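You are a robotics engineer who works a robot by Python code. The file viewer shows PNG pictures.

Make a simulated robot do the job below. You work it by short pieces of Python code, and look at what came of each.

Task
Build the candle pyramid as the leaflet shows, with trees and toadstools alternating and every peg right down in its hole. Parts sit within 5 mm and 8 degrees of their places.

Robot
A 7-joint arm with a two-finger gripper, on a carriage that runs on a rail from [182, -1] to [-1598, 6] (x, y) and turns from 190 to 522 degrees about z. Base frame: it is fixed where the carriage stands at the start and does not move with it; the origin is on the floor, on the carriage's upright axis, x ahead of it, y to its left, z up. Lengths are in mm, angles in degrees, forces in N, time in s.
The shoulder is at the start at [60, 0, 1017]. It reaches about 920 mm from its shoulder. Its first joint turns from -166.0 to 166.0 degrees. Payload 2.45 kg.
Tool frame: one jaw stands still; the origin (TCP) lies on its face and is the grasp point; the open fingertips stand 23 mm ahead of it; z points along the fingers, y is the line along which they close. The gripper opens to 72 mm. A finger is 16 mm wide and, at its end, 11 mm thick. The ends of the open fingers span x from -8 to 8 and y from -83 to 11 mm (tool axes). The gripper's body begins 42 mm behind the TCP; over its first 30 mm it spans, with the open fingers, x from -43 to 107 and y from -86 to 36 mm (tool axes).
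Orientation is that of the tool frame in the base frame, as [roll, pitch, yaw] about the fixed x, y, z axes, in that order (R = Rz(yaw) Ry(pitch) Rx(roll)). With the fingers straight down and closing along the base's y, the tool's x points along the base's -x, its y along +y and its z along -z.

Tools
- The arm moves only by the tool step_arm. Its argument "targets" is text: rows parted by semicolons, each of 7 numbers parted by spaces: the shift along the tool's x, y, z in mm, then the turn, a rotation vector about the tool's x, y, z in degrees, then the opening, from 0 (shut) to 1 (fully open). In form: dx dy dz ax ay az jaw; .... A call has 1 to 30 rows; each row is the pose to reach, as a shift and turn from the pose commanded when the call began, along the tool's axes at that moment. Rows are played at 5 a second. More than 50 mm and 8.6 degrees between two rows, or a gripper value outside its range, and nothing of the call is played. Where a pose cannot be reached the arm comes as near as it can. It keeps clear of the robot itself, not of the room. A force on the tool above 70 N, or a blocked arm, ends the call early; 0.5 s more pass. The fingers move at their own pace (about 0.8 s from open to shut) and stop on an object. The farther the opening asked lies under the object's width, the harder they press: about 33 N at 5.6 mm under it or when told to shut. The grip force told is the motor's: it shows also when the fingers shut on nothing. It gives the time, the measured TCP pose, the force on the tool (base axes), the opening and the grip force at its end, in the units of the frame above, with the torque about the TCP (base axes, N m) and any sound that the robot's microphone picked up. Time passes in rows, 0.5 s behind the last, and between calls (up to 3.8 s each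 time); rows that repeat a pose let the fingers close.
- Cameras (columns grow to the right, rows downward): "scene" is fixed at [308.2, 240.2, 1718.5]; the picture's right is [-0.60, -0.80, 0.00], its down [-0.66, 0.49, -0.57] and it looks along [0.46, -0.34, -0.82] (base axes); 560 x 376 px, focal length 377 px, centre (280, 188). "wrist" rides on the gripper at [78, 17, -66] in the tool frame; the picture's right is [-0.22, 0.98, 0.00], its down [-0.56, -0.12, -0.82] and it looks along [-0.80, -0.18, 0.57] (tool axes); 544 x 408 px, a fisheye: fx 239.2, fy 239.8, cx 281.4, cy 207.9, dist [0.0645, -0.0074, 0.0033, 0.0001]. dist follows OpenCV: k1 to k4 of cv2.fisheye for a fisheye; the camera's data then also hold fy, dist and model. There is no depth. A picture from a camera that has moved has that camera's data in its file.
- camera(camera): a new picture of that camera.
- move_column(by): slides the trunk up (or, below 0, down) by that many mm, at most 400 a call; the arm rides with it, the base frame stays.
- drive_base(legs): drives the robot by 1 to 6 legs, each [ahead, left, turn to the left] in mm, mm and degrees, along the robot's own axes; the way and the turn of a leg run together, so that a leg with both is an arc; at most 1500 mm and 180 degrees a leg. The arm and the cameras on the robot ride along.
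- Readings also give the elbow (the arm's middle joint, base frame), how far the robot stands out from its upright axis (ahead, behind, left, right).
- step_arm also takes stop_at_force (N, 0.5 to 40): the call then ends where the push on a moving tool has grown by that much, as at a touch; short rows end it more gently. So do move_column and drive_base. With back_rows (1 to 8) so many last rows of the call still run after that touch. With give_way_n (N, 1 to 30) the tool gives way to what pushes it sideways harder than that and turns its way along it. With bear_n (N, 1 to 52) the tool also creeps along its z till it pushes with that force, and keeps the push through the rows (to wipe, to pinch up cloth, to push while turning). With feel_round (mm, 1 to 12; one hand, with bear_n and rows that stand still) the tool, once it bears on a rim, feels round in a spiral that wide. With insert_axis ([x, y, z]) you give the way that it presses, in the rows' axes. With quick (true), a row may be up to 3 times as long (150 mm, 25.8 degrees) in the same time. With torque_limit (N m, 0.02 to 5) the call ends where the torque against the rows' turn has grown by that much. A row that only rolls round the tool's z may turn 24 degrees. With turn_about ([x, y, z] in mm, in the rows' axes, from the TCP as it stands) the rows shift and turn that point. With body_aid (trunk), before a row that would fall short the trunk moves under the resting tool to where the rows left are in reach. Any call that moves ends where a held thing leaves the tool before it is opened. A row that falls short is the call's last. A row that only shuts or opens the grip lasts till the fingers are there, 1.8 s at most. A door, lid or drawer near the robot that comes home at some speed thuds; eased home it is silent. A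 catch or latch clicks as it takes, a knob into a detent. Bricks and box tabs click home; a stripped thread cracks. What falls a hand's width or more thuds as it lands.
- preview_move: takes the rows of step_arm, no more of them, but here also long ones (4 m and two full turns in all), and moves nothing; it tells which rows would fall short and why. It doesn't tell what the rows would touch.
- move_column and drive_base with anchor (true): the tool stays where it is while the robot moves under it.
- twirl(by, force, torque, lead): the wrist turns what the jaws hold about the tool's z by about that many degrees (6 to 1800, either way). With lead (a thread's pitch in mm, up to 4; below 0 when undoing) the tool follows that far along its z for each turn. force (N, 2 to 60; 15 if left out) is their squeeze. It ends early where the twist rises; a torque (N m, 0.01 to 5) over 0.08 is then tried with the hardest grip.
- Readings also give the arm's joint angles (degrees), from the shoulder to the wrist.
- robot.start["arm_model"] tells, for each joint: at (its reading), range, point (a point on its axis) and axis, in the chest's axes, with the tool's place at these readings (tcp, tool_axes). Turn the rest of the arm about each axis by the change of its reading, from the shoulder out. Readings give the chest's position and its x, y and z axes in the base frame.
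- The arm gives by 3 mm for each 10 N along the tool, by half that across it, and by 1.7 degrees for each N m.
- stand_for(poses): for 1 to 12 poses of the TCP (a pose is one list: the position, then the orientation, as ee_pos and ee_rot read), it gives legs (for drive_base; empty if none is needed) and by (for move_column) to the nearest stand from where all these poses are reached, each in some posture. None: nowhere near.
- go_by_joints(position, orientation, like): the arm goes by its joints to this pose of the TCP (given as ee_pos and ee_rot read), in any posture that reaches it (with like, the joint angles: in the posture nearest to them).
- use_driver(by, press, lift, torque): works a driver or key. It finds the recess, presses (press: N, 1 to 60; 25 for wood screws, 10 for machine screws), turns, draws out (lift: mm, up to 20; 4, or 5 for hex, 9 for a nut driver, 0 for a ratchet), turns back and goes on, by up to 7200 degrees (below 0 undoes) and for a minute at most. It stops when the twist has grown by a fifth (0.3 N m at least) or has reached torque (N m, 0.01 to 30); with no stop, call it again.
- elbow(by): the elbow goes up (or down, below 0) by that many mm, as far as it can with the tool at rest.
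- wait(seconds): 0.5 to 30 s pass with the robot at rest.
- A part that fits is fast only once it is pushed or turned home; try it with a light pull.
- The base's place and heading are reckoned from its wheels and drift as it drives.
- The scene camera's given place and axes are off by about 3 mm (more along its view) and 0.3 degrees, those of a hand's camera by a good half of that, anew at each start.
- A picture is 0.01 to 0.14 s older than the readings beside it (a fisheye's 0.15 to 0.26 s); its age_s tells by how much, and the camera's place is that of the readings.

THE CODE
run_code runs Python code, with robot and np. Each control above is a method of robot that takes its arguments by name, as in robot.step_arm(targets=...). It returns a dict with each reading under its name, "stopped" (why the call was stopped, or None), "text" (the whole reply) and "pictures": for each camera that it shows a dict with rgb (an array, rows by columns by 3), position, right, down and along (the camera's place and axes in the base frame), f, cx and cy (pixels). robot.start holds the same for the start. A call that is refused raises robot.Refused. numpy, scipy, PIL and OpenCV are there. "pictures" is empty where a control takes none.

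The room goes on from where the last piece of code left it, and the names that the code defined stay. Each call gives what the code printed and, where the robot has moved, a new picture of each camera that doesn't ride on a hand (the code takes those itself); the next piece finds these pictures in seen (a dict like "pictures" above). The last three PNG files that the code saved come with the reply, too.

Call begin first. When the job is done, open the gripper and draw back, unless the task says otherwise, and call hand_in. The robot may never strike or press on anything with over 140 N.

Request:
begin()

```text
The code runs in /workdir/runs/start0.
time: 0.0
ee_pos: [435.3, -283.3, 1071.0]
ee_rot: [-180.0, 0.0, 180.0]
wrist_force: [0.5, 0.0, -0.1]
moment: [0.06, 0.0, 0.03]
gripper_width: 72.1
grip_force: 0.0
joint angles: [28.1, 20.0, -11.6, 101.1, -14.6, 69.7, -60.6]
elbow: [209.0, -86.2, 1385.3]
trunk travel left (down, up): [-500.0, 90.0]
robot x, y, heading: [-1.9, -2.7, 0.1]
stands out: [499.0, 1808.0, 218.0, 370.0]
chest position: [-0.0, 0.4, 1015.7]
chest axes: [[1.0, 0.0, 0.0], [0.0, 1.0, 0.0], [0.0, 0.0, 1.0]]
at 0 s; pictures: scene
```

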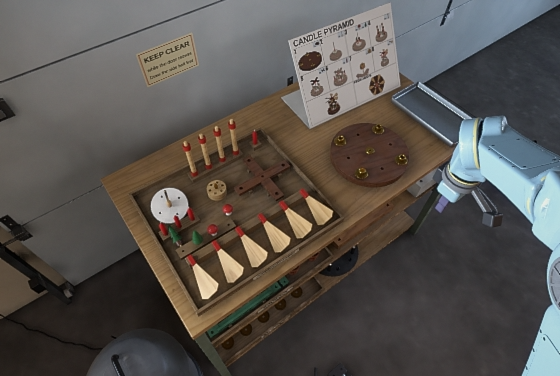

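```python
import json
print({k:v for k,v in robot.start.items() if k not in('pictures','text')})
from PIL import Image
for k,p in robot.start['pictures'].items():
    print(k,{a:b for a,b in p.items() if a!='rgb'})
r=robot.camera(camera='wrist')
print(r['text'])
p=r['pictures']['wrist']
print({a:b for a,b in p.items() if a!='rgb'})
Image.fromarray(p['rgb']).resize((1088,816),Image.LANCZOS).save('w.png')
s=robot.start['pictures']['scene']
Image.fromarray(s['rgb']).resize((1680,1128),Image.LANCZOS).save('s.png')
```

```text
{'stopped': None, 'time': 0.0, 'ee_pos': [435.3, -283.3, 1071.0], 'ee_rot': [-180.0, 0.0, 180.0], 'wrist_force': [0.5, 0.0, -0.1], 'moment': [0.06, 0.0, 0.03], 'gripper_width': 72.1, 'grip_force': 0.0, 'joint angles': [28.1, 20.0, -11.6, 101.1, -14.6, 69.7, -60.6], 'elbow': [209.0, -86.2, 1385.3], 'trunk travel left (down, up)': [-500.0, 90.0], 'robot x, y, heading': [-1.9, -2.7, 0.1], 'stands out': [499.0, 1808.0, 218.0, 370.0], 'chest position': [-0.0, 0.4, 1015.7], 'chest axes': [[1.0, 0.0, 0.0], [0.0, 1.0, 0.0], [0.0, 0.0, 1.0]], 'arm_model': {'at': [28.09, 20.0, -11.6, 101.12, -14.63, 69.73, -60.57], 'range': [[-164.0, 164.0], [-84.0, 118.0], [-147.0, 147.0], [2.0, 147.0], [-164.0, 164.0], [-164.0, 164.0], [-172.0, 172.0]], 'point': [[60.0, 0.0, -168.4], [60.0, 0.0, 0.0], [96.7, -19.6, 114.4], [209.9, -88.7, 368.6], [293.5, -158.2, 348.5], [435.9, -283.5, 236.1], [435.9, -283.5, 166.1]], 'axis': [[0.0, 0.0, -1.0], [0.4709, 0.8822, 0.0], [0.3017, -0.161, 0.9397], [0.628, 0.7752, -0.0688], [0.6457, -0.5684, -0.5099], [0.7541, 0.4255, -0.5002], [0.0, -0.0001, -1.0]], 'slides': [False, False, False, False, False, False, False], 'tcp': [435.9, -283.5, 54.5], 'tool_axes': [[-1.0, -0.0001, 0.0], [-0.0001, 1.0, -0.0001], [0.0, -0.0001, -1.0]]}}
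scene {'position': array([ 308.2,  240.2, 1718.5]), 'right': array([-0.5984, -0.8012,  0.    ]), 'down': array([-0.6581,  0.4915, -0.5704]), 'along': array([ 0.457 , -0.3414, -0.8213]), 'f': 377.3, 'cx': 280.0, 'cy': 188.0, 'age_s': 0.117}
wrist {'position': array([ 357.3, -265.2, 1138.6]), 'right': array([ 2.168e-01,  9.762e-01, -1.000e-04]), 'down': array([ 0.5601, -0.1244,  0.819 ]), 'along': array([ 0.7996, -0.1777, -0.5738]), 'f': 239.2, 'cx': 281.4, 'cy': 207.9, 'fy': 239.8, 'dist': array([ 0.0645, -0.0074,  0.0033,  0.0001]), 'model': 'fisheye', 'age_s': 0.198}
taken
{'position': array([ 357.3, -265.2, 1138.6]), 'right': array([ 2.168e-01,  9.762e-01, -1.000e-04]), 'down': array([ 0.5601, -0.1244,  0.819 ]), 'along': array([ 0.7996, -0.1777, -0.5738]), 'f': 239.2, 'cx': 281.4, 'cy': 207.9, 'fy': 239.8, 'dist': array([ 0.0645, -0.0074,  0.0033,  0.0001]), 'model': 'fisheye', 'age_s': 0.198}
at 0 s; pictures: w.png, s.png
```

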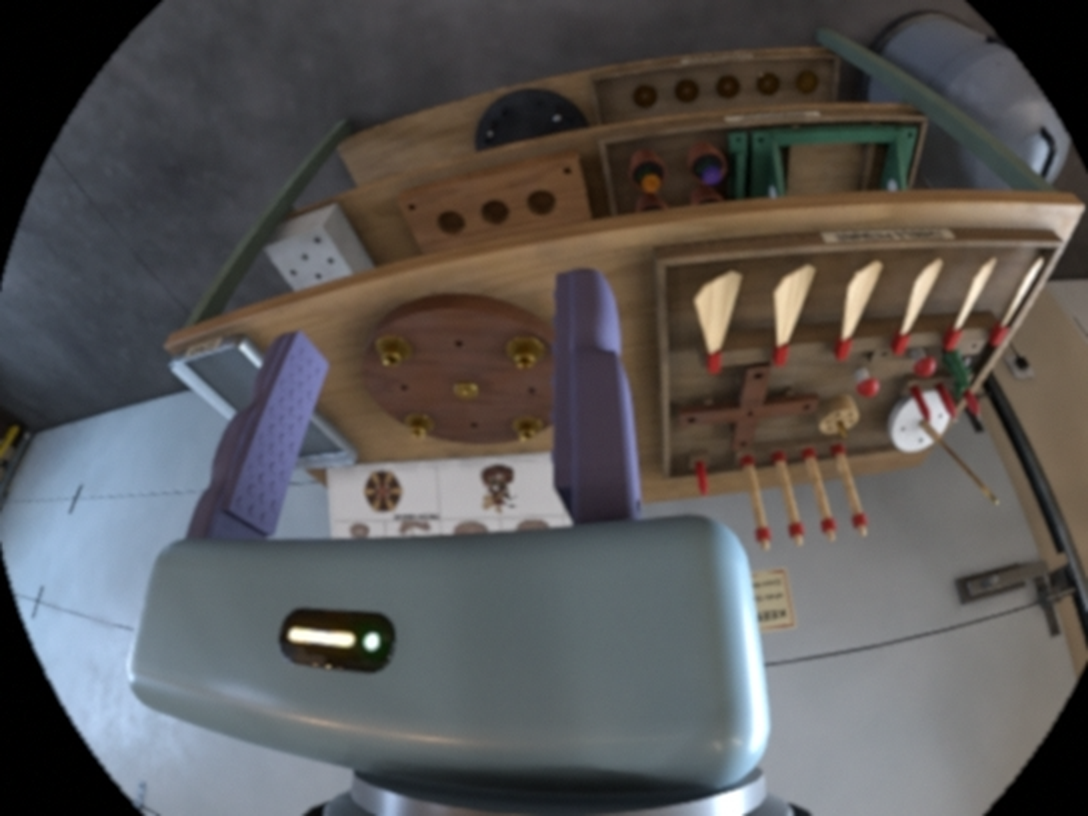

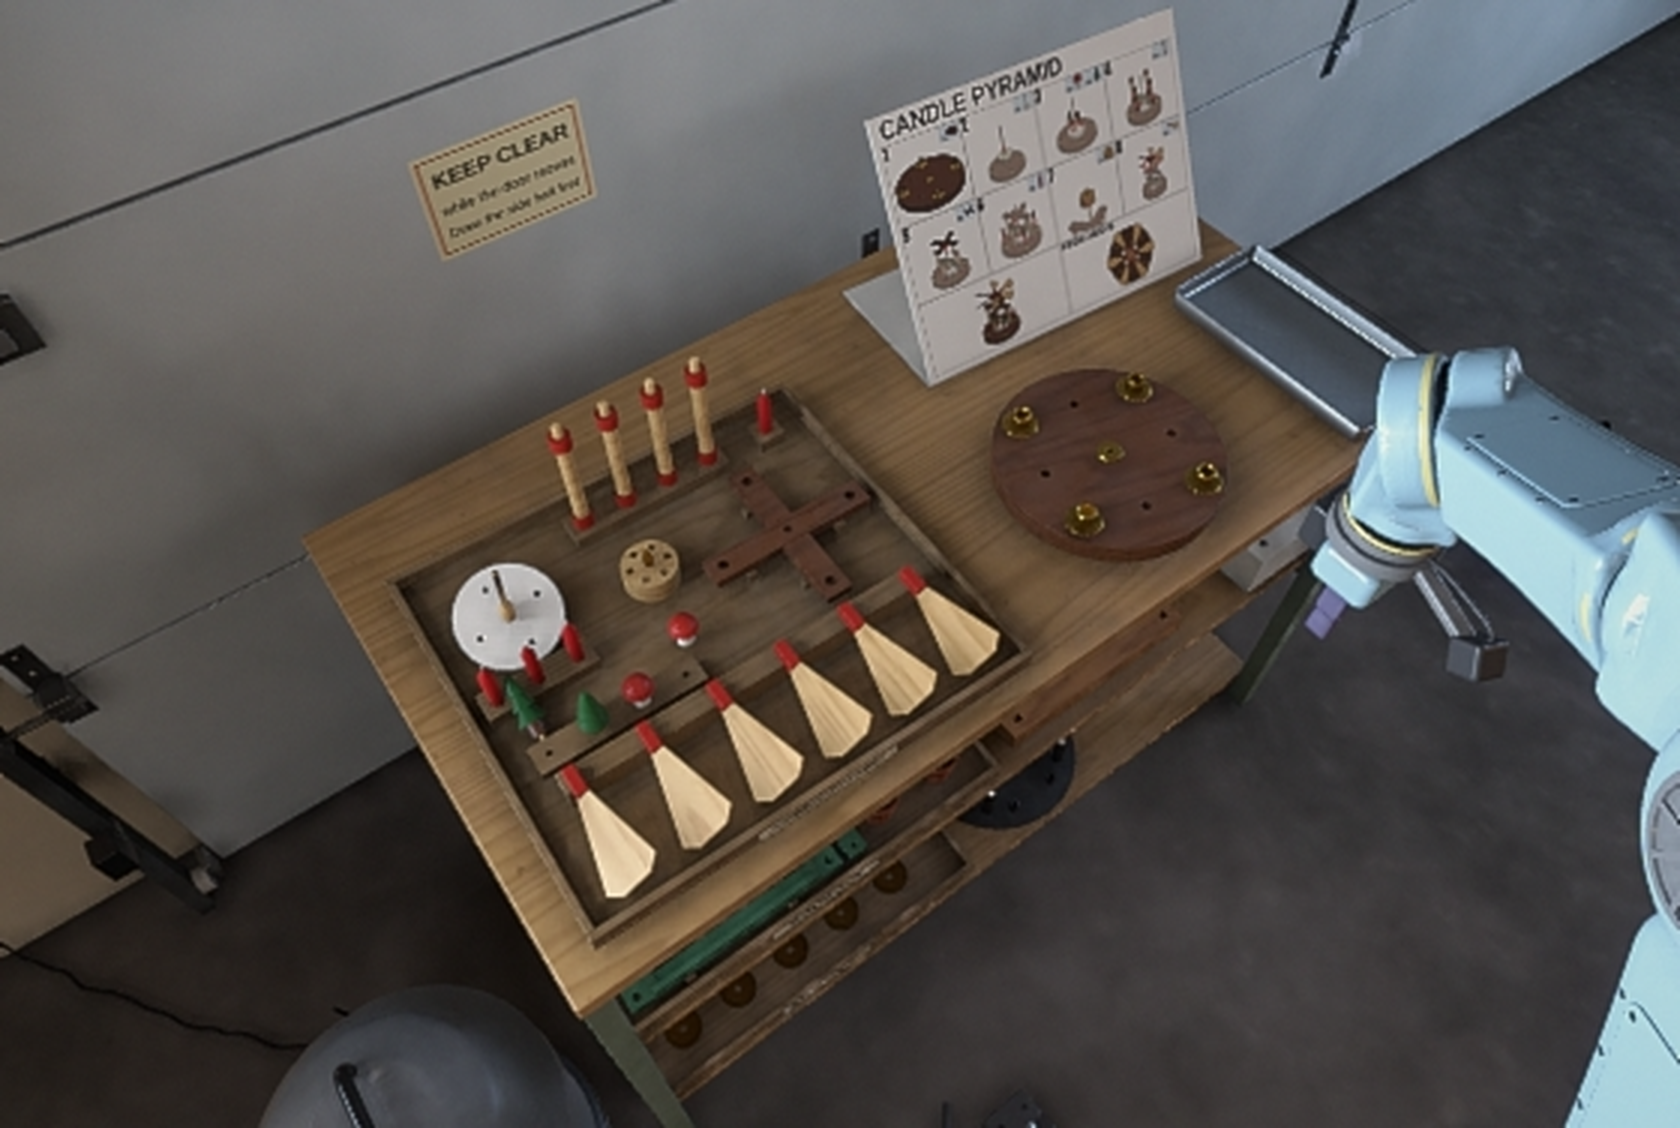

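```python
import cv2, pickle
from scipy.spatial.transform import Rotation as Rot
from PIL import Image, ImageDraw
np.set_printoptions(precision=2,suppress=True)
def ray(p,u,v):
    if p.get('model')=='fisheye':
        x=(u-p['cx'])/p['f']; y=(v-p['cy'])/p['fy']
        td=np.hypot(x,y); k=p['dist']; t=td
        for i in range(30):
            f=t*(1+k[0]*t**2+k[1]*t**4+k[2]*t**6+k[3]*t**8)-td
            df=1+3*k[0]*t**2+5*k[1]*t**4+7*k[2]*t**6+9*k[3]*t**8
            t-=f/df
        s=np.sin(t)/td if td>1e-9 else 1
        d=np.array([x*s,y*s,np.cos(t)])
    else:
        d=np.array([(u-p['cx'])/p['f'],(v-p['cy'])/p['f'],1.])
    d=d[0]*np.array(p['right'])+d[1]*np.array(p['down'])+d[2]*np.array(p['along'])
    return np.array(p['position'],float),d/np.linalg.norm(d)
def proj(p,X):
    X=np.asarray(X,float)-np.array(p['position'])
    x=X@np.array(p['right']); y=X@np.array(p['down']); z=X@np.array(p['along'])
    if p.get('model')=='fisheye':
        r=np.hypot(x,y); t=np.arctan2(r,z); k=p['dist']
        td=t*(1+k[0]*t**2+k[1]*t**4+k[2]*t**6+k[3]*t**8)
        s=td/np.maximum(r,1e-9)
        return np.stack([p['cx']+p['f']*x*s,p['cy']+p['fy']*y*s],-1)
    return np.stack([p['cx']+p['f']*x/z,p['cy']+p['f']*y/z],-1)
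def onz(p,u,v,z):
    o,d=ray(p,u,v); return o+d*(z-o[2])/d[2]
def tri(obs):
    A=np.zeros((3,3));b=np.zeros(3);R=[]
    for p,u,v in obs:
        o,d=ray(p,u,v); M=np.eye(3)-np.outer(d,d); A+=M;b+=M@o;R.append((o,M))
    X=np.linalg.solve(A,b)
    return X,[round(float(np.linalg.norm(M@(X-o))),2) for o,M in R]
S0=robot.start['pictures']['scene']; W0=p
def u3(x,y,k=3): return ((x+.5)/k-.5,(y+.5)/k-.5)
for n,a,b in [('basec',(1110,453),(466,388)),('hole',(1146,506),(459,343)),('hole2',(1171,433),(404,387)),('cross',(787,529),(751,412)),('tabcorner',(580,1014),(1082,200)),('post',(695,360),(767,547)),('leaf bl',(930,385),(552,453)),('leaf br',(1200,260),(327,468)),('shaft',(497,572),(997,500))]:
    print(n,tri([(S0,*u3(*a)),(W0,*u3(*b,2))]))
```

```text
basec (array([ 779.37, -480.8 ,  772.37]), [2.43, 2.43])
hole (array([ 704.69, -460.47,  770.01]), [1.85, 1.85])
hole2 (array([ 760.51, -558.13,  770.74]), [3.35, 3.35])
cross (array([ 896.27, -129.71,  784.6 ]), [0.95, 0.95])
tabcorner (array([611.98, 276.29, 753.62]), [3.71, 3.71])
post (array([1026.44, -119.09,  928.74]), [0.48, 0.48])
leaf bl (array([1008.13, -421.73,  733.92]), [9.96, 9.96])
leaf br (array([ 948.24, -817.51,  758.09]), [7.57, 7.57])
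shaft (array([882.03, 155.55, 969.65]), [2.38, 2.38])
at 0 s; pictures: none, as the robot has not moved
```

```python
def ortho(p,x0,x1,y0,y1,z,res=1.0,grid=50):
    # picture: up = +x, left = +y
    xs=np.arange(x1,x0,-res); ys=np.arange(y1,y0,-res)
    X,Y=np.meshgrid(xs,ys,indexing='ij')
    uv=proj(p,np.stack([X,Y,np.full_like(X,z)],-1)).astype(np.float32)
    im=cv2.remap(p['rgb'],uv[...,0],uv[...,1],cv2.INTER_CUBIC)
    im=Image.fromarray(im); d=ImageDraw.Draw(im)
    if grid:
        for x in np.arange(np.ceil(x0/grid)*grid,x1,grid):
            r=(x1-x)/res; d.line([(0,r),(8,r)],fill=(0,255,255)); d.text((10,r-5),str(int(x)),fill=(0,255,255))
            for y in np.arange(np.ceil(y0/grid)*grid,y1,grid):
                c=(y1-y)/res; d.line([(c-2,r),(c+2,r)],fill=(0,255,255)); d.line([(c,r-2),(c,r+2)],fill=(0,255,255))
        for y in np.arange(np.ceil(y0/grid)*grid,y1,grid):
            c=(y1-y)/res; d.line([(c,0),(c,8)],fill=(0,255,255)); d.text((c-10,10),str(int(y)),fill=(0,255,255))
    return im
ortho(S0,500,1200,-950,400,760,1.0).save('o.png')
print(robot.stand_for(poses=[[779,-481,1100,180,0,180],[779,-481,800,180,0,180],[1026,-119,900,180,0,180],[1026,50,900,180,0,180],[700,200,790,180,0,180]]))
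```

```text
{'stopped': None, 'text': 'legs: None\nby: None', 'legs': None, 'by': None, 'pictures': {}}
at 0 s; pictures: scene, o.png
```

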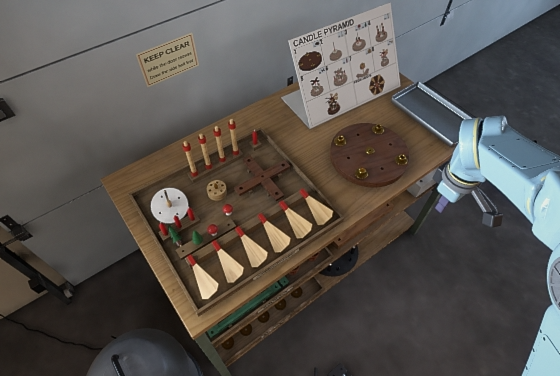

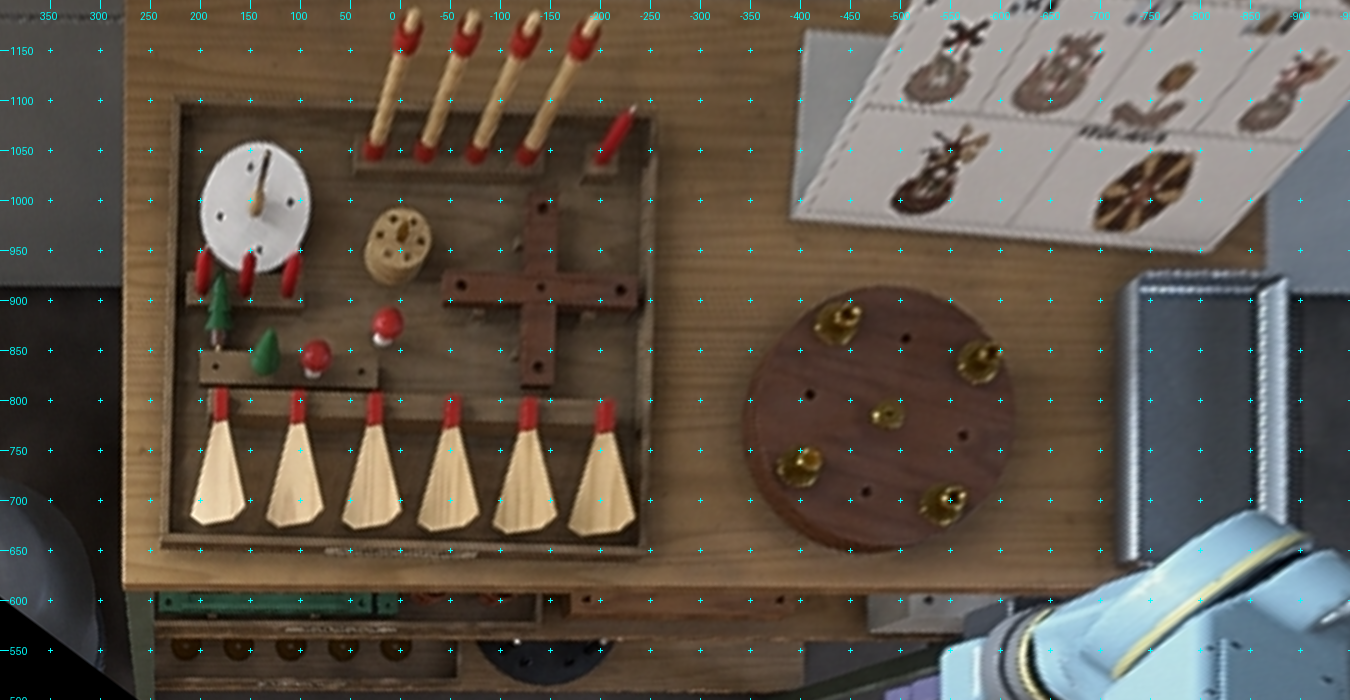

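```python
r=robot.drive_base(legs=[[180,0,0],[0,0,-20]])
print(r['text'])
```

```text
time: 2.7
ee_pos: [490.2, -414.9, 1071.9]
ee_rot: [-180.0, 0.0, 160.2]
wrist_force: [-0.3, 0.2, -0.2]
moment: [-0.04, -0.03, -0.02]
gripper_width: 72.1
grip_force: 0.0
joint angles: [28.1, 20.0, -11.6, 101.1, -14.6, 69.7, -60.6]
elbow: [343.2, -153.5, 1385.7]
trunk travel left (down, up): [-500.0, 90.0]
robot x, y, heading: [171.5, -4.4, -19.7]
stands out: [499.0, 1911.0, 218.0, 776.0]
chest position: [176.8, -1.5, 1016.8]
chest axes: [[0.9415, -0.3371, 0.0], [0.3371, 0.9415, -0.0001], [0.0, 0.0001, 1.0]]
at 3 s; pictures: scene
```

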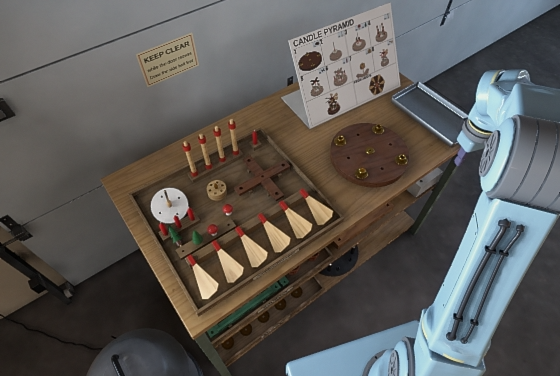

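```python
from scipy.optimize import least_squares
L=r
def Rof(e): return Rot.from_euler('xyz',e,degrees=True).as_matrix()
def eul(R): return Rot.from_matrix(R).as_euler('xyz',degrees=True)
def cur(): return np.array(L['ee_pos'],float),Rof(L['ee_rot'])
def ori(az,tilt,roll=0):
    # tool z: heading az, tilt from straight down; roll 0 = camera on the far/upper side
    a=np.radians(az);t=np.radians(tilt)
    z=np.array([np.cos(a)*np.sin(t),np.sin(a)*np.sin(t),-np.cos(t)])
    x=np.array([np.cos(a)*np.cos(t),np.sin(a)*np.cos(t),np.sin(t)])
    R=np.stack([x,np.cross(z,x),z],1)
    return R@Rot.from_euler('z',roll,degrees=True).as_matrix()
AM=robot.start['arm_model']
AQ=np.array(AM['at']);AP=np.array(AM['point']);AX=np.array(AM['axis']);AX/=np.linalg.norm(AX,axis=1)[:,None];RG=np.array(AM['range'])
def fk(q,chest=None,full=False):
    R=np.eye(3);t=np.zeros(3);pts=[]
    for i in range(7):
        pts.append(R@AP[i]+t)
        Ri=Rot.from_rotvec(AX[i]*np.radians(q[i]-AQ[i])).as_matrix()
        t=t+R@(AP[i]-Ri@AP[i]);R=R@Ri
    C=np.array(L['chest axes']); c=np.array(L['chest position']) if chest is None else chest
    C=C.T
    P=C@(R@np.array(AM['tcp'])+t)+c; RR=C@R@np.array(AM['tool_axes']).T
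    if full: return P,RR,np.array([C@a+c for a in pts])
    return P,RR
print(fk(L['joint angles']),cur())
def ik(P,R,q0=None,chest=None,w=0.02):
    q0=np.array(L['joint angles'] if q0 is None else q0,float)
    q0=np.clip(q0,RG[:,0]+.1,RG[:,1]-.1)
    def f(q):
        p,r=fk(q,chest)
        return np.r_[p-P,Rot.from_matrix(r@R.T).as_rotvec()*200,w*(q-q0)]
    s=least_squares(f,q0,bounds=(RG[:,0],RG[:,1]))
    return s.x,np.linalg.norm(s.fun[:6])
def rows_to(P0,R0,way,jaw,step=45,astep=8):
    rows=[];Pa,Ra=P0,R0
    for P,R in way:
        P=np.array(P,float);rv=Rot.from_matrix(Ra.T@R).as_rotvec()
        n=max(1,int(np.ceil(max(np.linalg.norm(P-Pa)/step,np.degrees(np.linalg.norm(rv))/astep))))
        for i in range(1,n+1):
            p=Pa+(P-Pa)*i/n; rr=Ra@Rot.from_rotvec(rv*i/n).as_matrix()
            rows.append(np.r_[R0.T@(p-P0),np.degrees(Rot.from_matrix(R0.T@rr).as_rotvec()),jaw])
        Pa,Ra=P,R
    return rows
def txt(rows): return '; '.join(' '.join('%.3f'%v for v in r) for r in rows)
JAW=1.0
def brief(r):
    print('pos',r['ee_pos'],'rot',r['ee_rot'],'F',r['wrist_force'],'M',r['moment'],'w',r['gripper_width'],'gf',r['grip_force'],'stop',r['stopped'])
def prev(P,R):
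    P0,R0=cur()
    return robot.preview_move(targets=txt(rows_to(P0,R0,[(P,R)],JAW,step=100,astep=15)))['text']
Rv=ori(-30,85);Pv=np.array([800,-480,1000.])
print(ik(Pv,Rv))
print(prev(Pv,Rv))
```

```text
(array([ 491.71, -415.53, 1071.43]), array([[-0.94,  0.34,  0.  ],
       [ 0.34,  0.94, -0.  ],
       [-0.  , -0.  , -1.  ]])) (array([ 490.2, -414.9, 1071.9]), array([[-0.94,  0.34, -0.  ],
       [ 0.34,  0.94, -0.  ],
       [ 0.  , -0.  , -1.  ]]))
(array([   6.48,   51.24,  -24.15,   95.51,    1.31,  -63.48, -135.38]), np.float64(0.029515860210782185))
every row is in reach
at 3 s; pictures: scene
```

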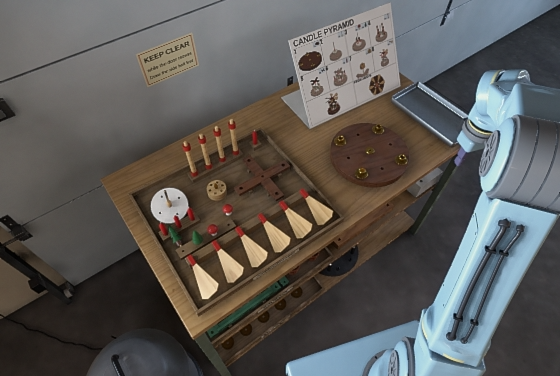

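```python
for q in ([0,40,0,70,0,60,0],[0,40,0,70,0,60,90],[0,40,0,70,0,0,0]):
    P,R,pts=fk(q,full=True); print(P,R[:,0],R[:,2],pts[3],pts[5])
for name,P,R in [('view',Pv,Rv),('base down',[779,-481,850],ori(-40,0)),('base45',[779,-481,850],ori(-40,45)),('post',[1040,-50,880],ori(0,60)),('tray',[780,0,800],ori(0,0))]:
    for q7 in (-150,0,150):
        q,e=ik(np.array(P),R,[0,45,0,70,0,30,q7]); print(name,q,round(e,1))
```

```text
[ 875.53 -209.86 1061.48] [-0.68  0.7  -0.21] [ 0.38  0.09 -0.92] [ 506.5  -119.5  1303.16] [ 805.67 -226.61 1228.27]
[ 875.53 -209.88 1061.48] [0.63 0.71 0.33] [ 0.38  0.09 -0.92] [ 506.5  -119.5  1303.16] [ 805.67 -226.61 1228.27]
[ 966.34 -284.14 1166.17] [-0.32  0.12 -0.94] [ 0.88 -0.32 -0.34] [ 506.5  -119.5  1303.16] [ 805.67 -226.61 1228.27]
view [  21.68   48.65   -0.78   95.51    0.14  -58.69 -154.64] 0.0
view [ 14.04  49.32 -12.36  95.5  147.66  61.01   2.  ] 0.0
view [ 45.13  54.59  36.05  95.51   2.23 -51.91 172.  ] 0.0
base down [  41.15   76.6    61.24   55.45  -89.82   84.04 -172.  ] 27.3
base down [  41.15   76.6    61.24   55.45  -89.82   84.03 -172.  ] 27.3
base down [ 16.96  71.55 -11.42  39.64 -12.08  82.4  151.95] 0.0
base45 [  18.21   55.95   -3.57   86.71  -12.67   -9.13 -160.73] 0.0
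base45 [ -2.84  63.28 -39.92  86.7  -53.32 -29.84 -86.35] 0.0
base45 [ 22.35  55.94   3.16  86.71  14.52  -9.01 168.06] 0.0
post [ -17.98   64.38   -1.56   67.33   -9.95  -13.92 -163.32] 0.0
post [  3.55  72.58  45.58  67.32  51.29 -26.31 103.47] 0.0
post [-12.    64.8   10.53  67.33  13.34 -13.67 163.91] 0.0
tray [ -13.18   52.8    13.25   96.12  -29.34   38.7  -172.  ] 0.0
tray [-46.59  59.23 -38.67  96.13  37.42  51.05 129.63] 0.0
tray [-25.38  52.11  -5.12  96.12  -1.94  37.26 166.49] 0.0
at 3 s; pictures: none, as the robot has not moved
```

```python
CMD=None
def step(rows,**kw):
    global L
    r=robot.step_arm(targets=txt(rows),**kw); L=r; return r
def path(way,jaw=None,stepmm=45,astep=8,hold=0,verbose=True,**kw):
    global JAW
    if jaw is not None: JAW=jaw
    way=[(np.array(P,float),R) for P,R in way]
    P0,R0=cur()
    rows=rows_to(P0,R0,way,JAW,stepmm,astep)
    poses=[(P0+R0@r[:3],R0@Rot.from_rotvec(np.radians(r[3:6])).as_matrix()) for r in rows]
    poses+= [poses[-1]]*hold
    Pb,Rb=P0,R0
    for i in range(0,len(poses),30):
        ch=poses[i:i+30]
        rr=[np.r_[Rb.T@(p-Pb),np.degrees(Rot.from_matrix(Rb.T@q).as_rotvec()),JAW] for p,q in ch]
        r=step(rr,**kw); Pb,Rb=ch[-1]
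        if r['stopped']: break
    if verbose: brief(r)
    return r
def err(P,R):
    p,q=cur(); return np.array(P)-p,np.degrees(Rot.from_matrix(R@q.T).as_rotvec())
def go(P,R=None,**kw):
    if R is None: R=cur()[1]
    return path([(P,R)],**kw)
PICS={}
def snap(name=None,k=2,save=True,fn='w.png'):
    p=robot.camera(camera='wrist')['pictures']['wrist']
    if name: PICS[name]=p
    if save: Image.fromarray(p['rgb']).resize((544*k,408*k),Image.BICUBIC).save(fn)
    return p
r=go(Pv,Rv); print(r['text'])
p=snap('leaf0')
```

```text
pos [800.3, -478.1, 1000.3] rot [-179.8, -85.1, -30.1] F [-0.2, 0.3, -0.5] M [-0.03, 0.0, 0.02] w 72.1 gf 0.2 stop None
time: 8.4
ee_pos: [800.3, -478.1, 1000.3]
ee_rot: [-179.8, -85.1, -30.1]
wrist_force: [-0.2, 0.3, -0.5]
moment: [-0.03, 0.0, 0.02]
gripper_width: 72.1
grip_force: 0.2
joint angles: [-19.4, 89.4, -89.0, 95.4, 16.4, -77.4, -67.0]
elbow: [638.7, -64.5, 1020.1]
joints allow a turn about the tool's z of: [360.0, -140.0]
trunk travel left (down, up): [-500.0, 90.0]
robot x, y, heading: [171.4, -4.4, -19.7]
stands out: [788.0, 1911.0, 218.0, 777.0]
chest position: [176.6, -1.6, 1016.8]
chest axes: [[0.9414, -0.3374, 0.0001], [0.3374, 0.9414, 0.0001], [-0.0001, -0.0001, 1.0]]
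at 8 s; pictures: scene, w.png
```

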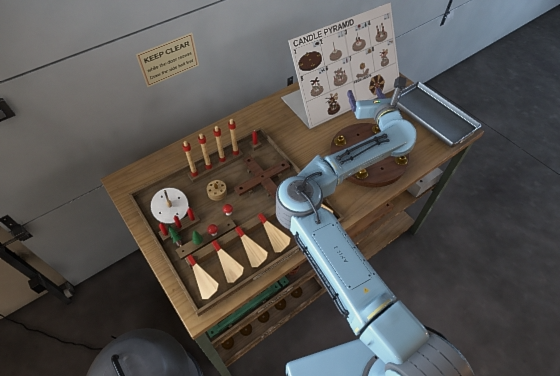

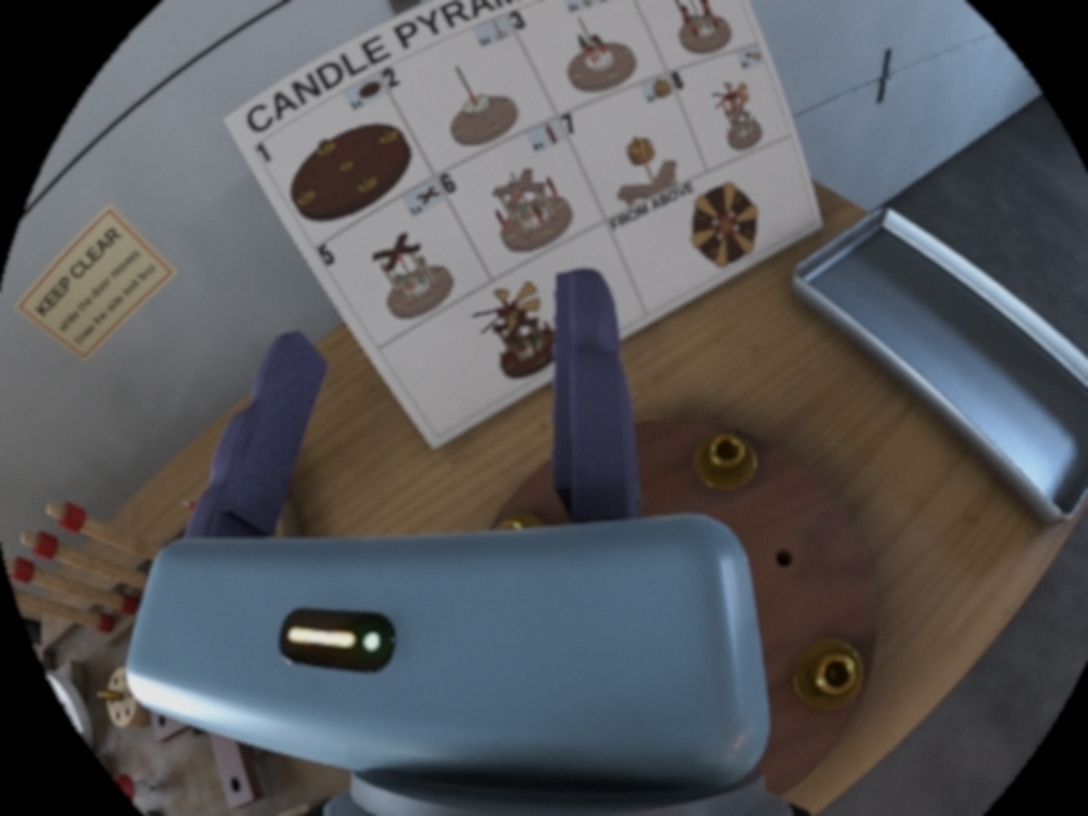

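```python
W=PICS['leaf0']
c={}
for n,a,b in [('tl',(865,121),(224,121)),('bl',(930,385),(436,448)),('br',(1200,260),(822,226))]:
    c[n],e=tri([(S0,*u3(*a)),(W,*u3(*b,2))]);print(n,c[n],e)
ex=c['br']-c['bl'];ey=c['tl']-c['bl'];print(np.linalg.norm(ex),np.linalg.norm(ey))
nrm=np.cross(ex,ey);nrm/=np.linalg.norm(nrm);print(nrm,(cur()[0]-c['bl'])@nrm)
print(W['position'])
```

```text
tl [1127.41 -402.81 1022.16] [0.54, 0.54]
bl [ 987.84 -397.38  752.97] [0.37, 0.37]
br [ 532.81 -125.5  1382.74] [1.1, 1.1]
823.1527875568454 303.2687094516258
[ 0.34  0.93 -0.16] -176.99569141647007
[ 739.8 -464.  1082.8]
at 8 s; pictures: none, as the robot has not moved
```

```python
c['br']=onz(W,*u3(822,226,2),753);print(c['br'],onz(S0,*u3(1200,260),753))
ex=c['br']-c['bl'];ey=c['tl']-c['bl'];print(np.linalg.norm(ex),np.linalg.norm(ey))
nrm=np.cross(ex,ey);nrm/=np.linalg.norm(nrm);print(nrm,(cur()[0]-c['bl'])@nrm)
for P,R in [([950,-480,1030],ori(-25,85)),([930,-560,1000],ori(-30,85)),([900,-620,1000],ori(-35,85))]:
    print((np.array(P)-c['bl'])@nrm,prev(P,R))
```

```text
[ 966.26 -836.65  753.  ] [ 951.1  -812.58  753.  ]
439.80347338762374 303.2687094516258
[-0.89  0.04  0.46] 276.65400159994476
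157.53080900318758 every row is in reach
157.95863335534636 every row is in reach
181.9402871277481 every row is in reach
at 8 s; pictures: scene
```

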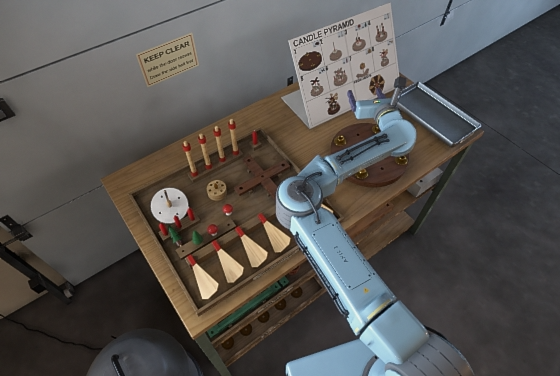

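```python
def leafview(p,fn,res=0.3,box=(0,430,0,305)):
    e1=ex/np.linalg.norm(ex); e2=np.cross(nrm,e1); 
    if e2[2]<0:e2=-e2
    a=np.arange(box[0],box[1],res); b=np.arange(box[3],box[2],-res)
    A,B=np.meshgrid(a,b)
    X=c['bl']+A[...,None]*e1+B[...,None]*e2
    uv=proj(p,X).astype(np.float32)
    im=cv2.remap(p['rgb'],uv[...,0],uv[...,1],cv2.INTER_LANCZOS4)
    im=np.clip(im.astype(float)*1.35,0,255).astype(np.uint8)
    Image.fromarray(im).save(fn)
r=go([975,-500,975],ori(-22,92)); print(r['elbow'],r['joint angles'])
p=snap('leaf1'); leafview(p,'l.png')
```

```text
pos [974.1, -500.8, 973.1] rot [2.9, -88.1, 155.0] F [0.4, 1.0, -0.3] M [-0.01, 0.01, 0.0] w 72.1 gf 0.0 stop None
[606.9, -174.8, 981.3] [-3.3, 95.6, -93.8, 43.4, 23.1, -43.9, -83.6]
at 10 s; pictures: scene, w.png, l.png
```

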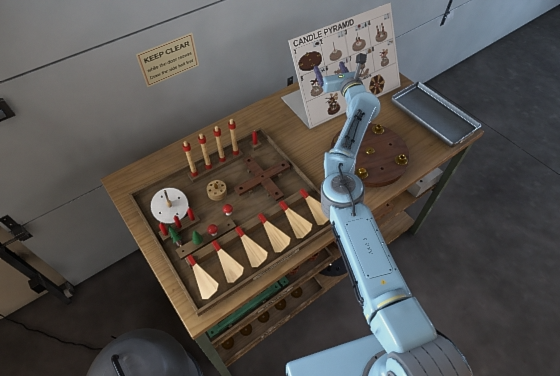

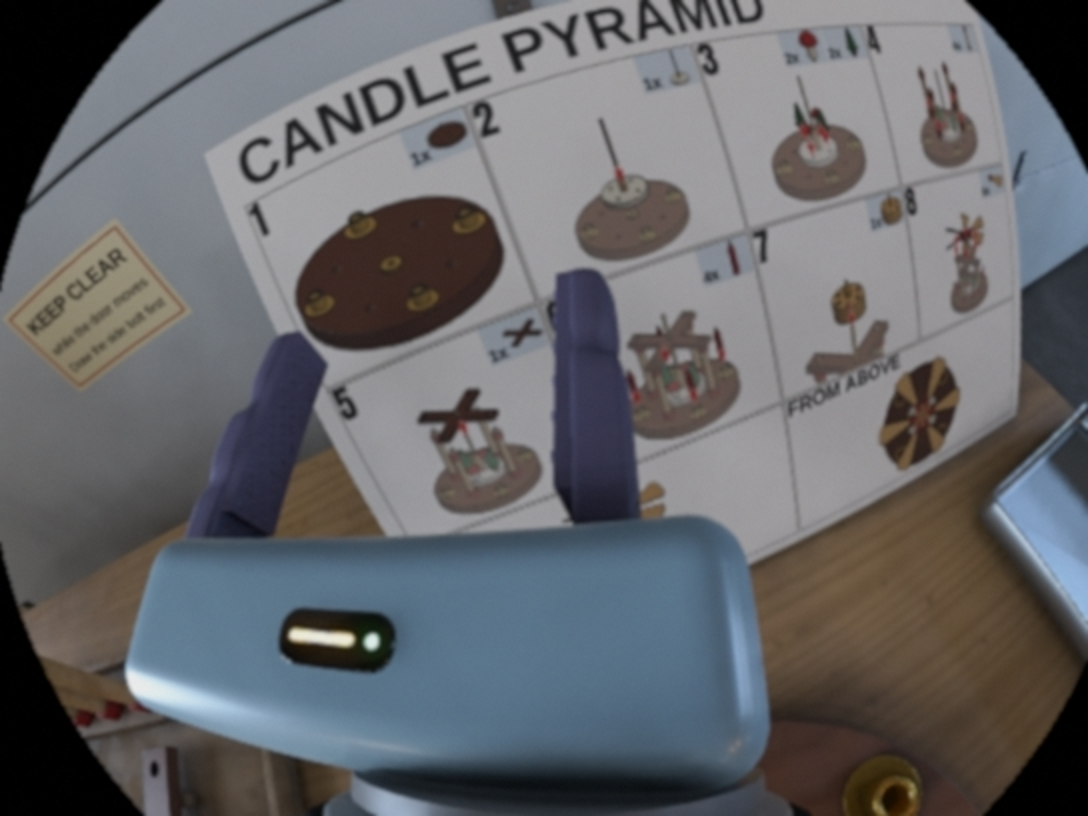

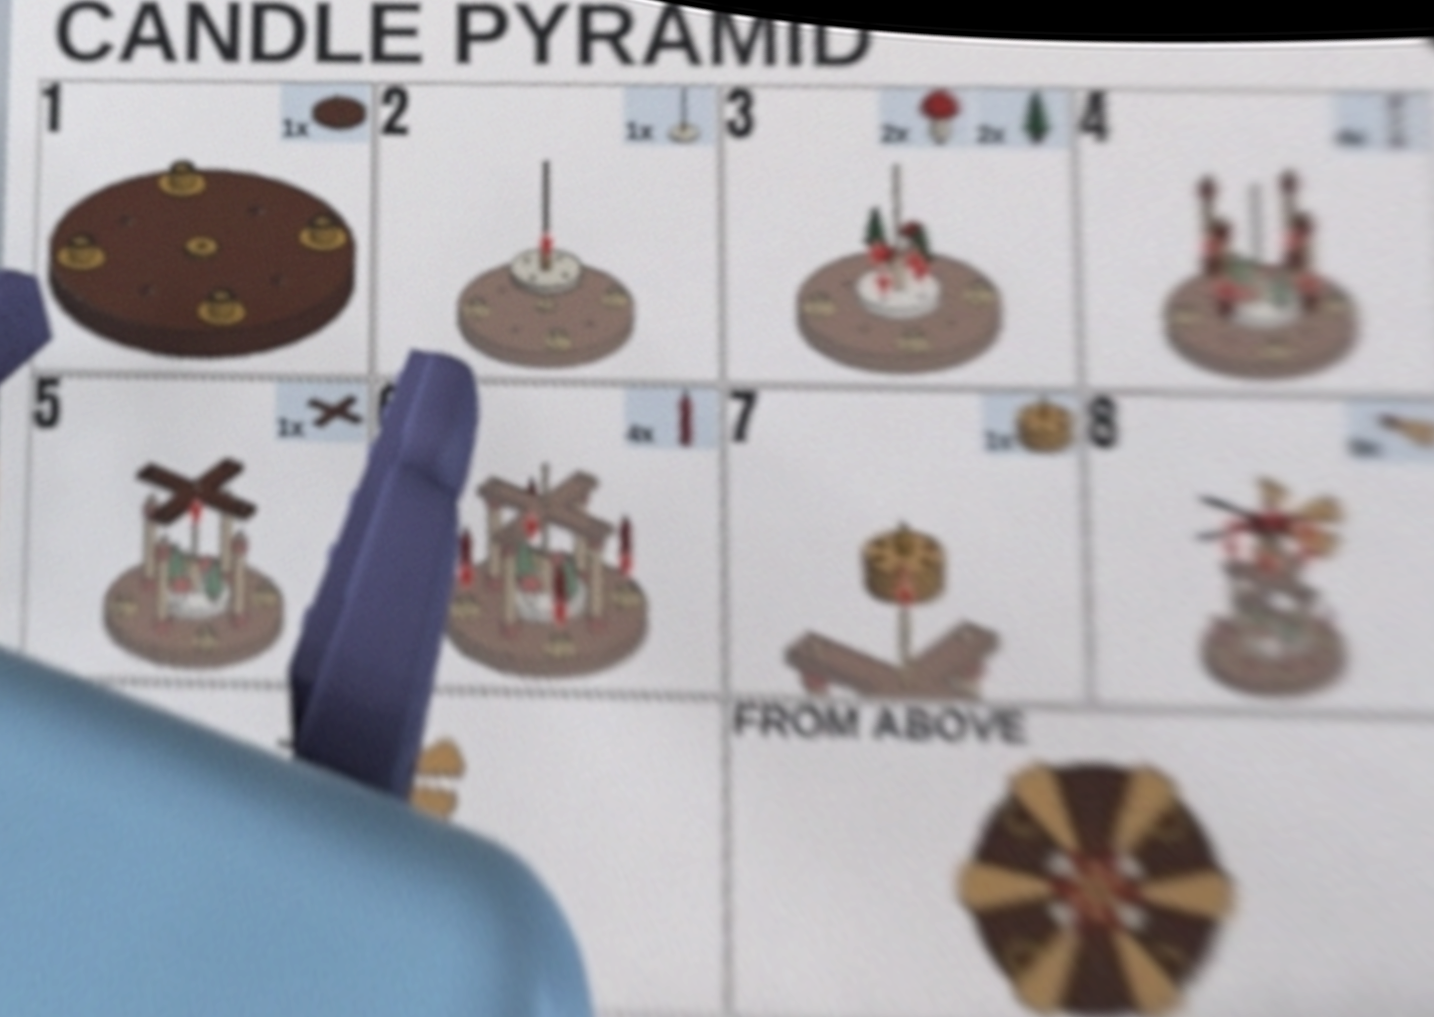

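```python
r=go([905,-600,950],ori(-42,88)); print(r['elbow'],r['joint angles'])
p=snap('leaf2',save=False); leafview(p,'l.png',0.22,(190,440,0,280))
r=go([930,-490,885],ori(-25,82)); print(r['elbow'],r['joint angles'])
p=snap('leaf3',save=True); leafview(p,'l2.png',0.2,(0,250,0,200))
```

```text
pos [904.8, -600.5, 953.0] rot [-175.0, -88.0, -47.0] F [-0.5, -0.1, -0.5] M [0.03, -0.01, 0.0] w 72.1 gf 0.0 stop None
[594.2, -205.0, 978.1] [1.8, 96.0, -93.0, 42.6, 13.2, -25.6, -84.5]
pos [928.5, -491.5, 883.3] rot [179.9, -82.2, -24.9] F [-0.4, -0.8, -0.3] M [0.02, 0.03, 0.0] w 72.1 gf 0.1 stop None
[620.8, -126.0, 947.1] [-10.2, 98.9, -87.5, 60.2, 15.7, -52.4, -77.5]
at 12 s; pictures: scene, l.png, w.png, l2.png
```

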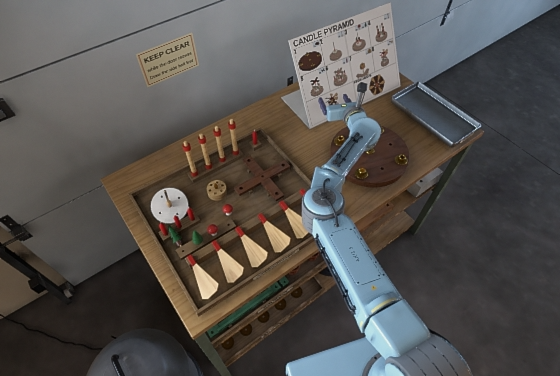

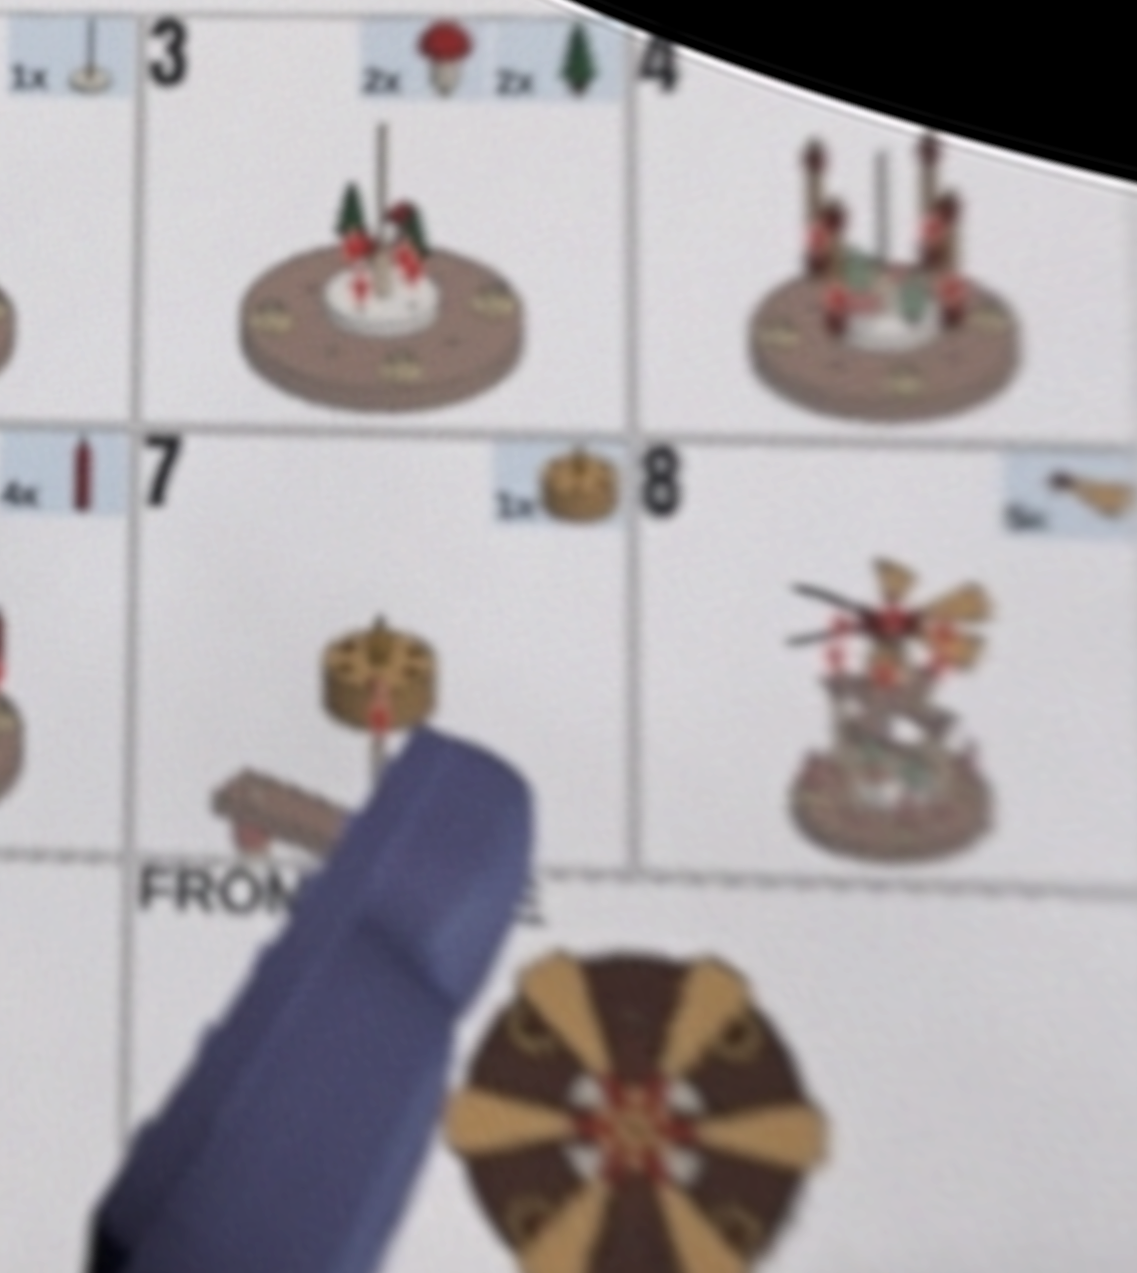

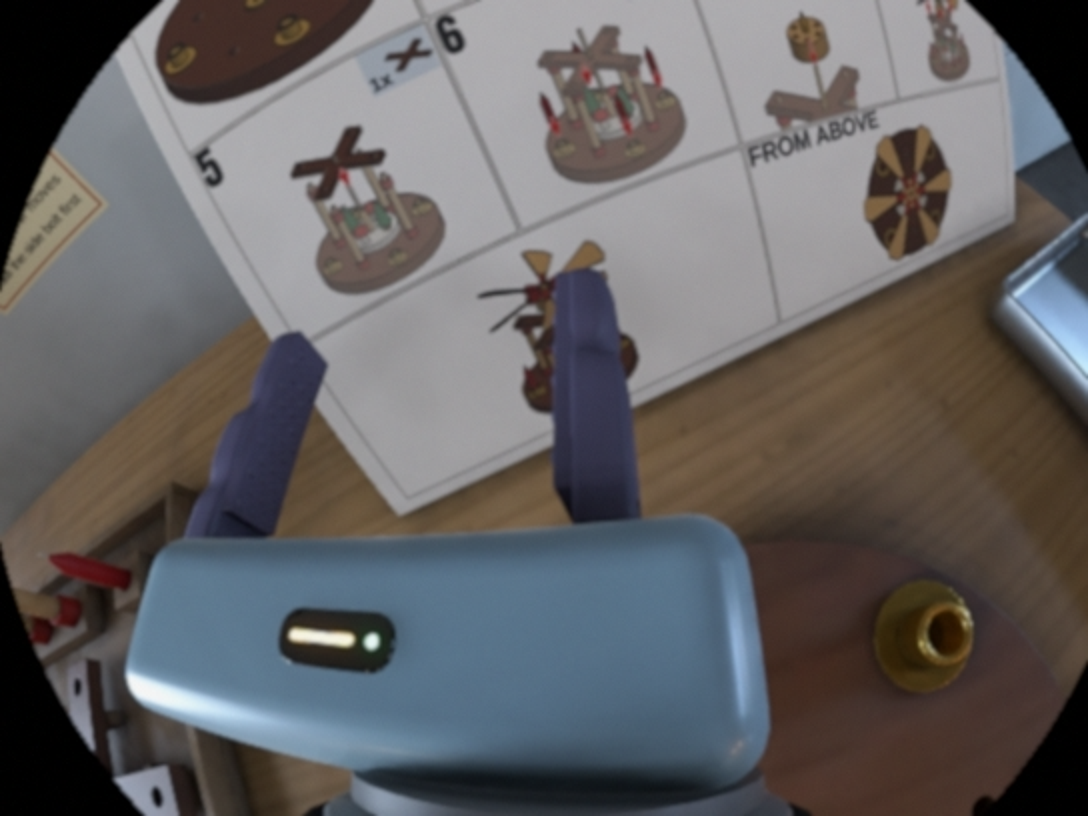

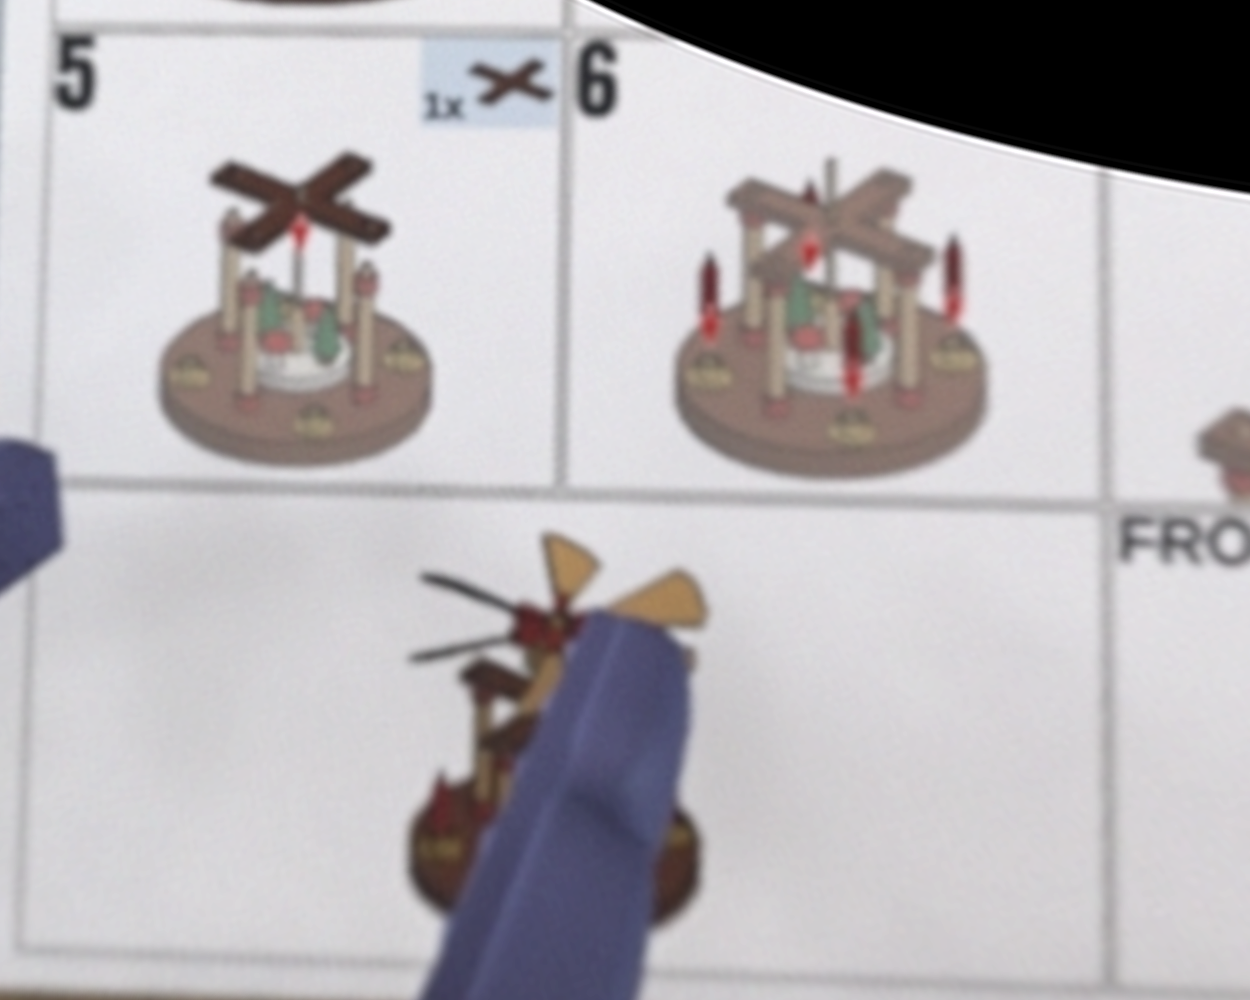

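```python
r=go([915,-530,880],ori(-25,88)); print(r['elbow'],r['joint angles'])
p=snap('leaf4',save=False); leafview(p,'l2.png',0.12,(50,170,0,110))
r=go([820,-440,980],ori(-30,70)); print(r['elbow'],r['joint angles'])
L=robot.elbow(by=150); print(L['text'])
```

```text
pos [915.6, -529.3, 878.5] rot [-175.5, -87.7, -29.4] F [0.0, -0.1, 0.6] M [-0.04, -0.03, -0.03] w 72.1 gf 0.0 stop None
[605.2, -164.1, 935.2] [-4.4, 100.9, -88.3, 54.0, 26.3, -52.7, -84.6]
pos [822.9, -437.7, 980.5] rot [178.9, -70.0, -29.1] F [-0.8, 0.1, -0.1] M [-0.01, 0.0, 0.02] w 72.1 gf 0.1 stop None
[640.1, -24.7, 1051.4] [-24.2, 85.9, -88.9, 95.2, -5.8, -72.7, -60.7]
time: 15.6
ee_pos: [823.3, -437.9, 980.9]
ee_rot: [178.8, -70.0, -29.1]
wrist_force: [0.8, -0.4, 0.0]
moment: [-0.04, -0.01, -0.04]
gripper_width: 72.1
grip_force: 0.1
joint angles: [-16.6, 61.2, -57.1, 95.0, -15.1, -54.3, -100.4]
elbow: [595.5, -73.1, 1191.7]
trunk travel left (down, up): [-500.0, 90.0]
robot x, y, heading: [171.5, -4.4, -19.7]
stands out: [795.0, 1911.0, 218.0, 777.0]
chest position: [175.9, -0.4, 1017.2]
chest axes: [[0.9414, -0.3373, -0.0001], [0.3373, 0.9414, -0.0001], [0.0002, 0.0001, 1.0]]
at 16 s; pictures: scene, l2.png
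```

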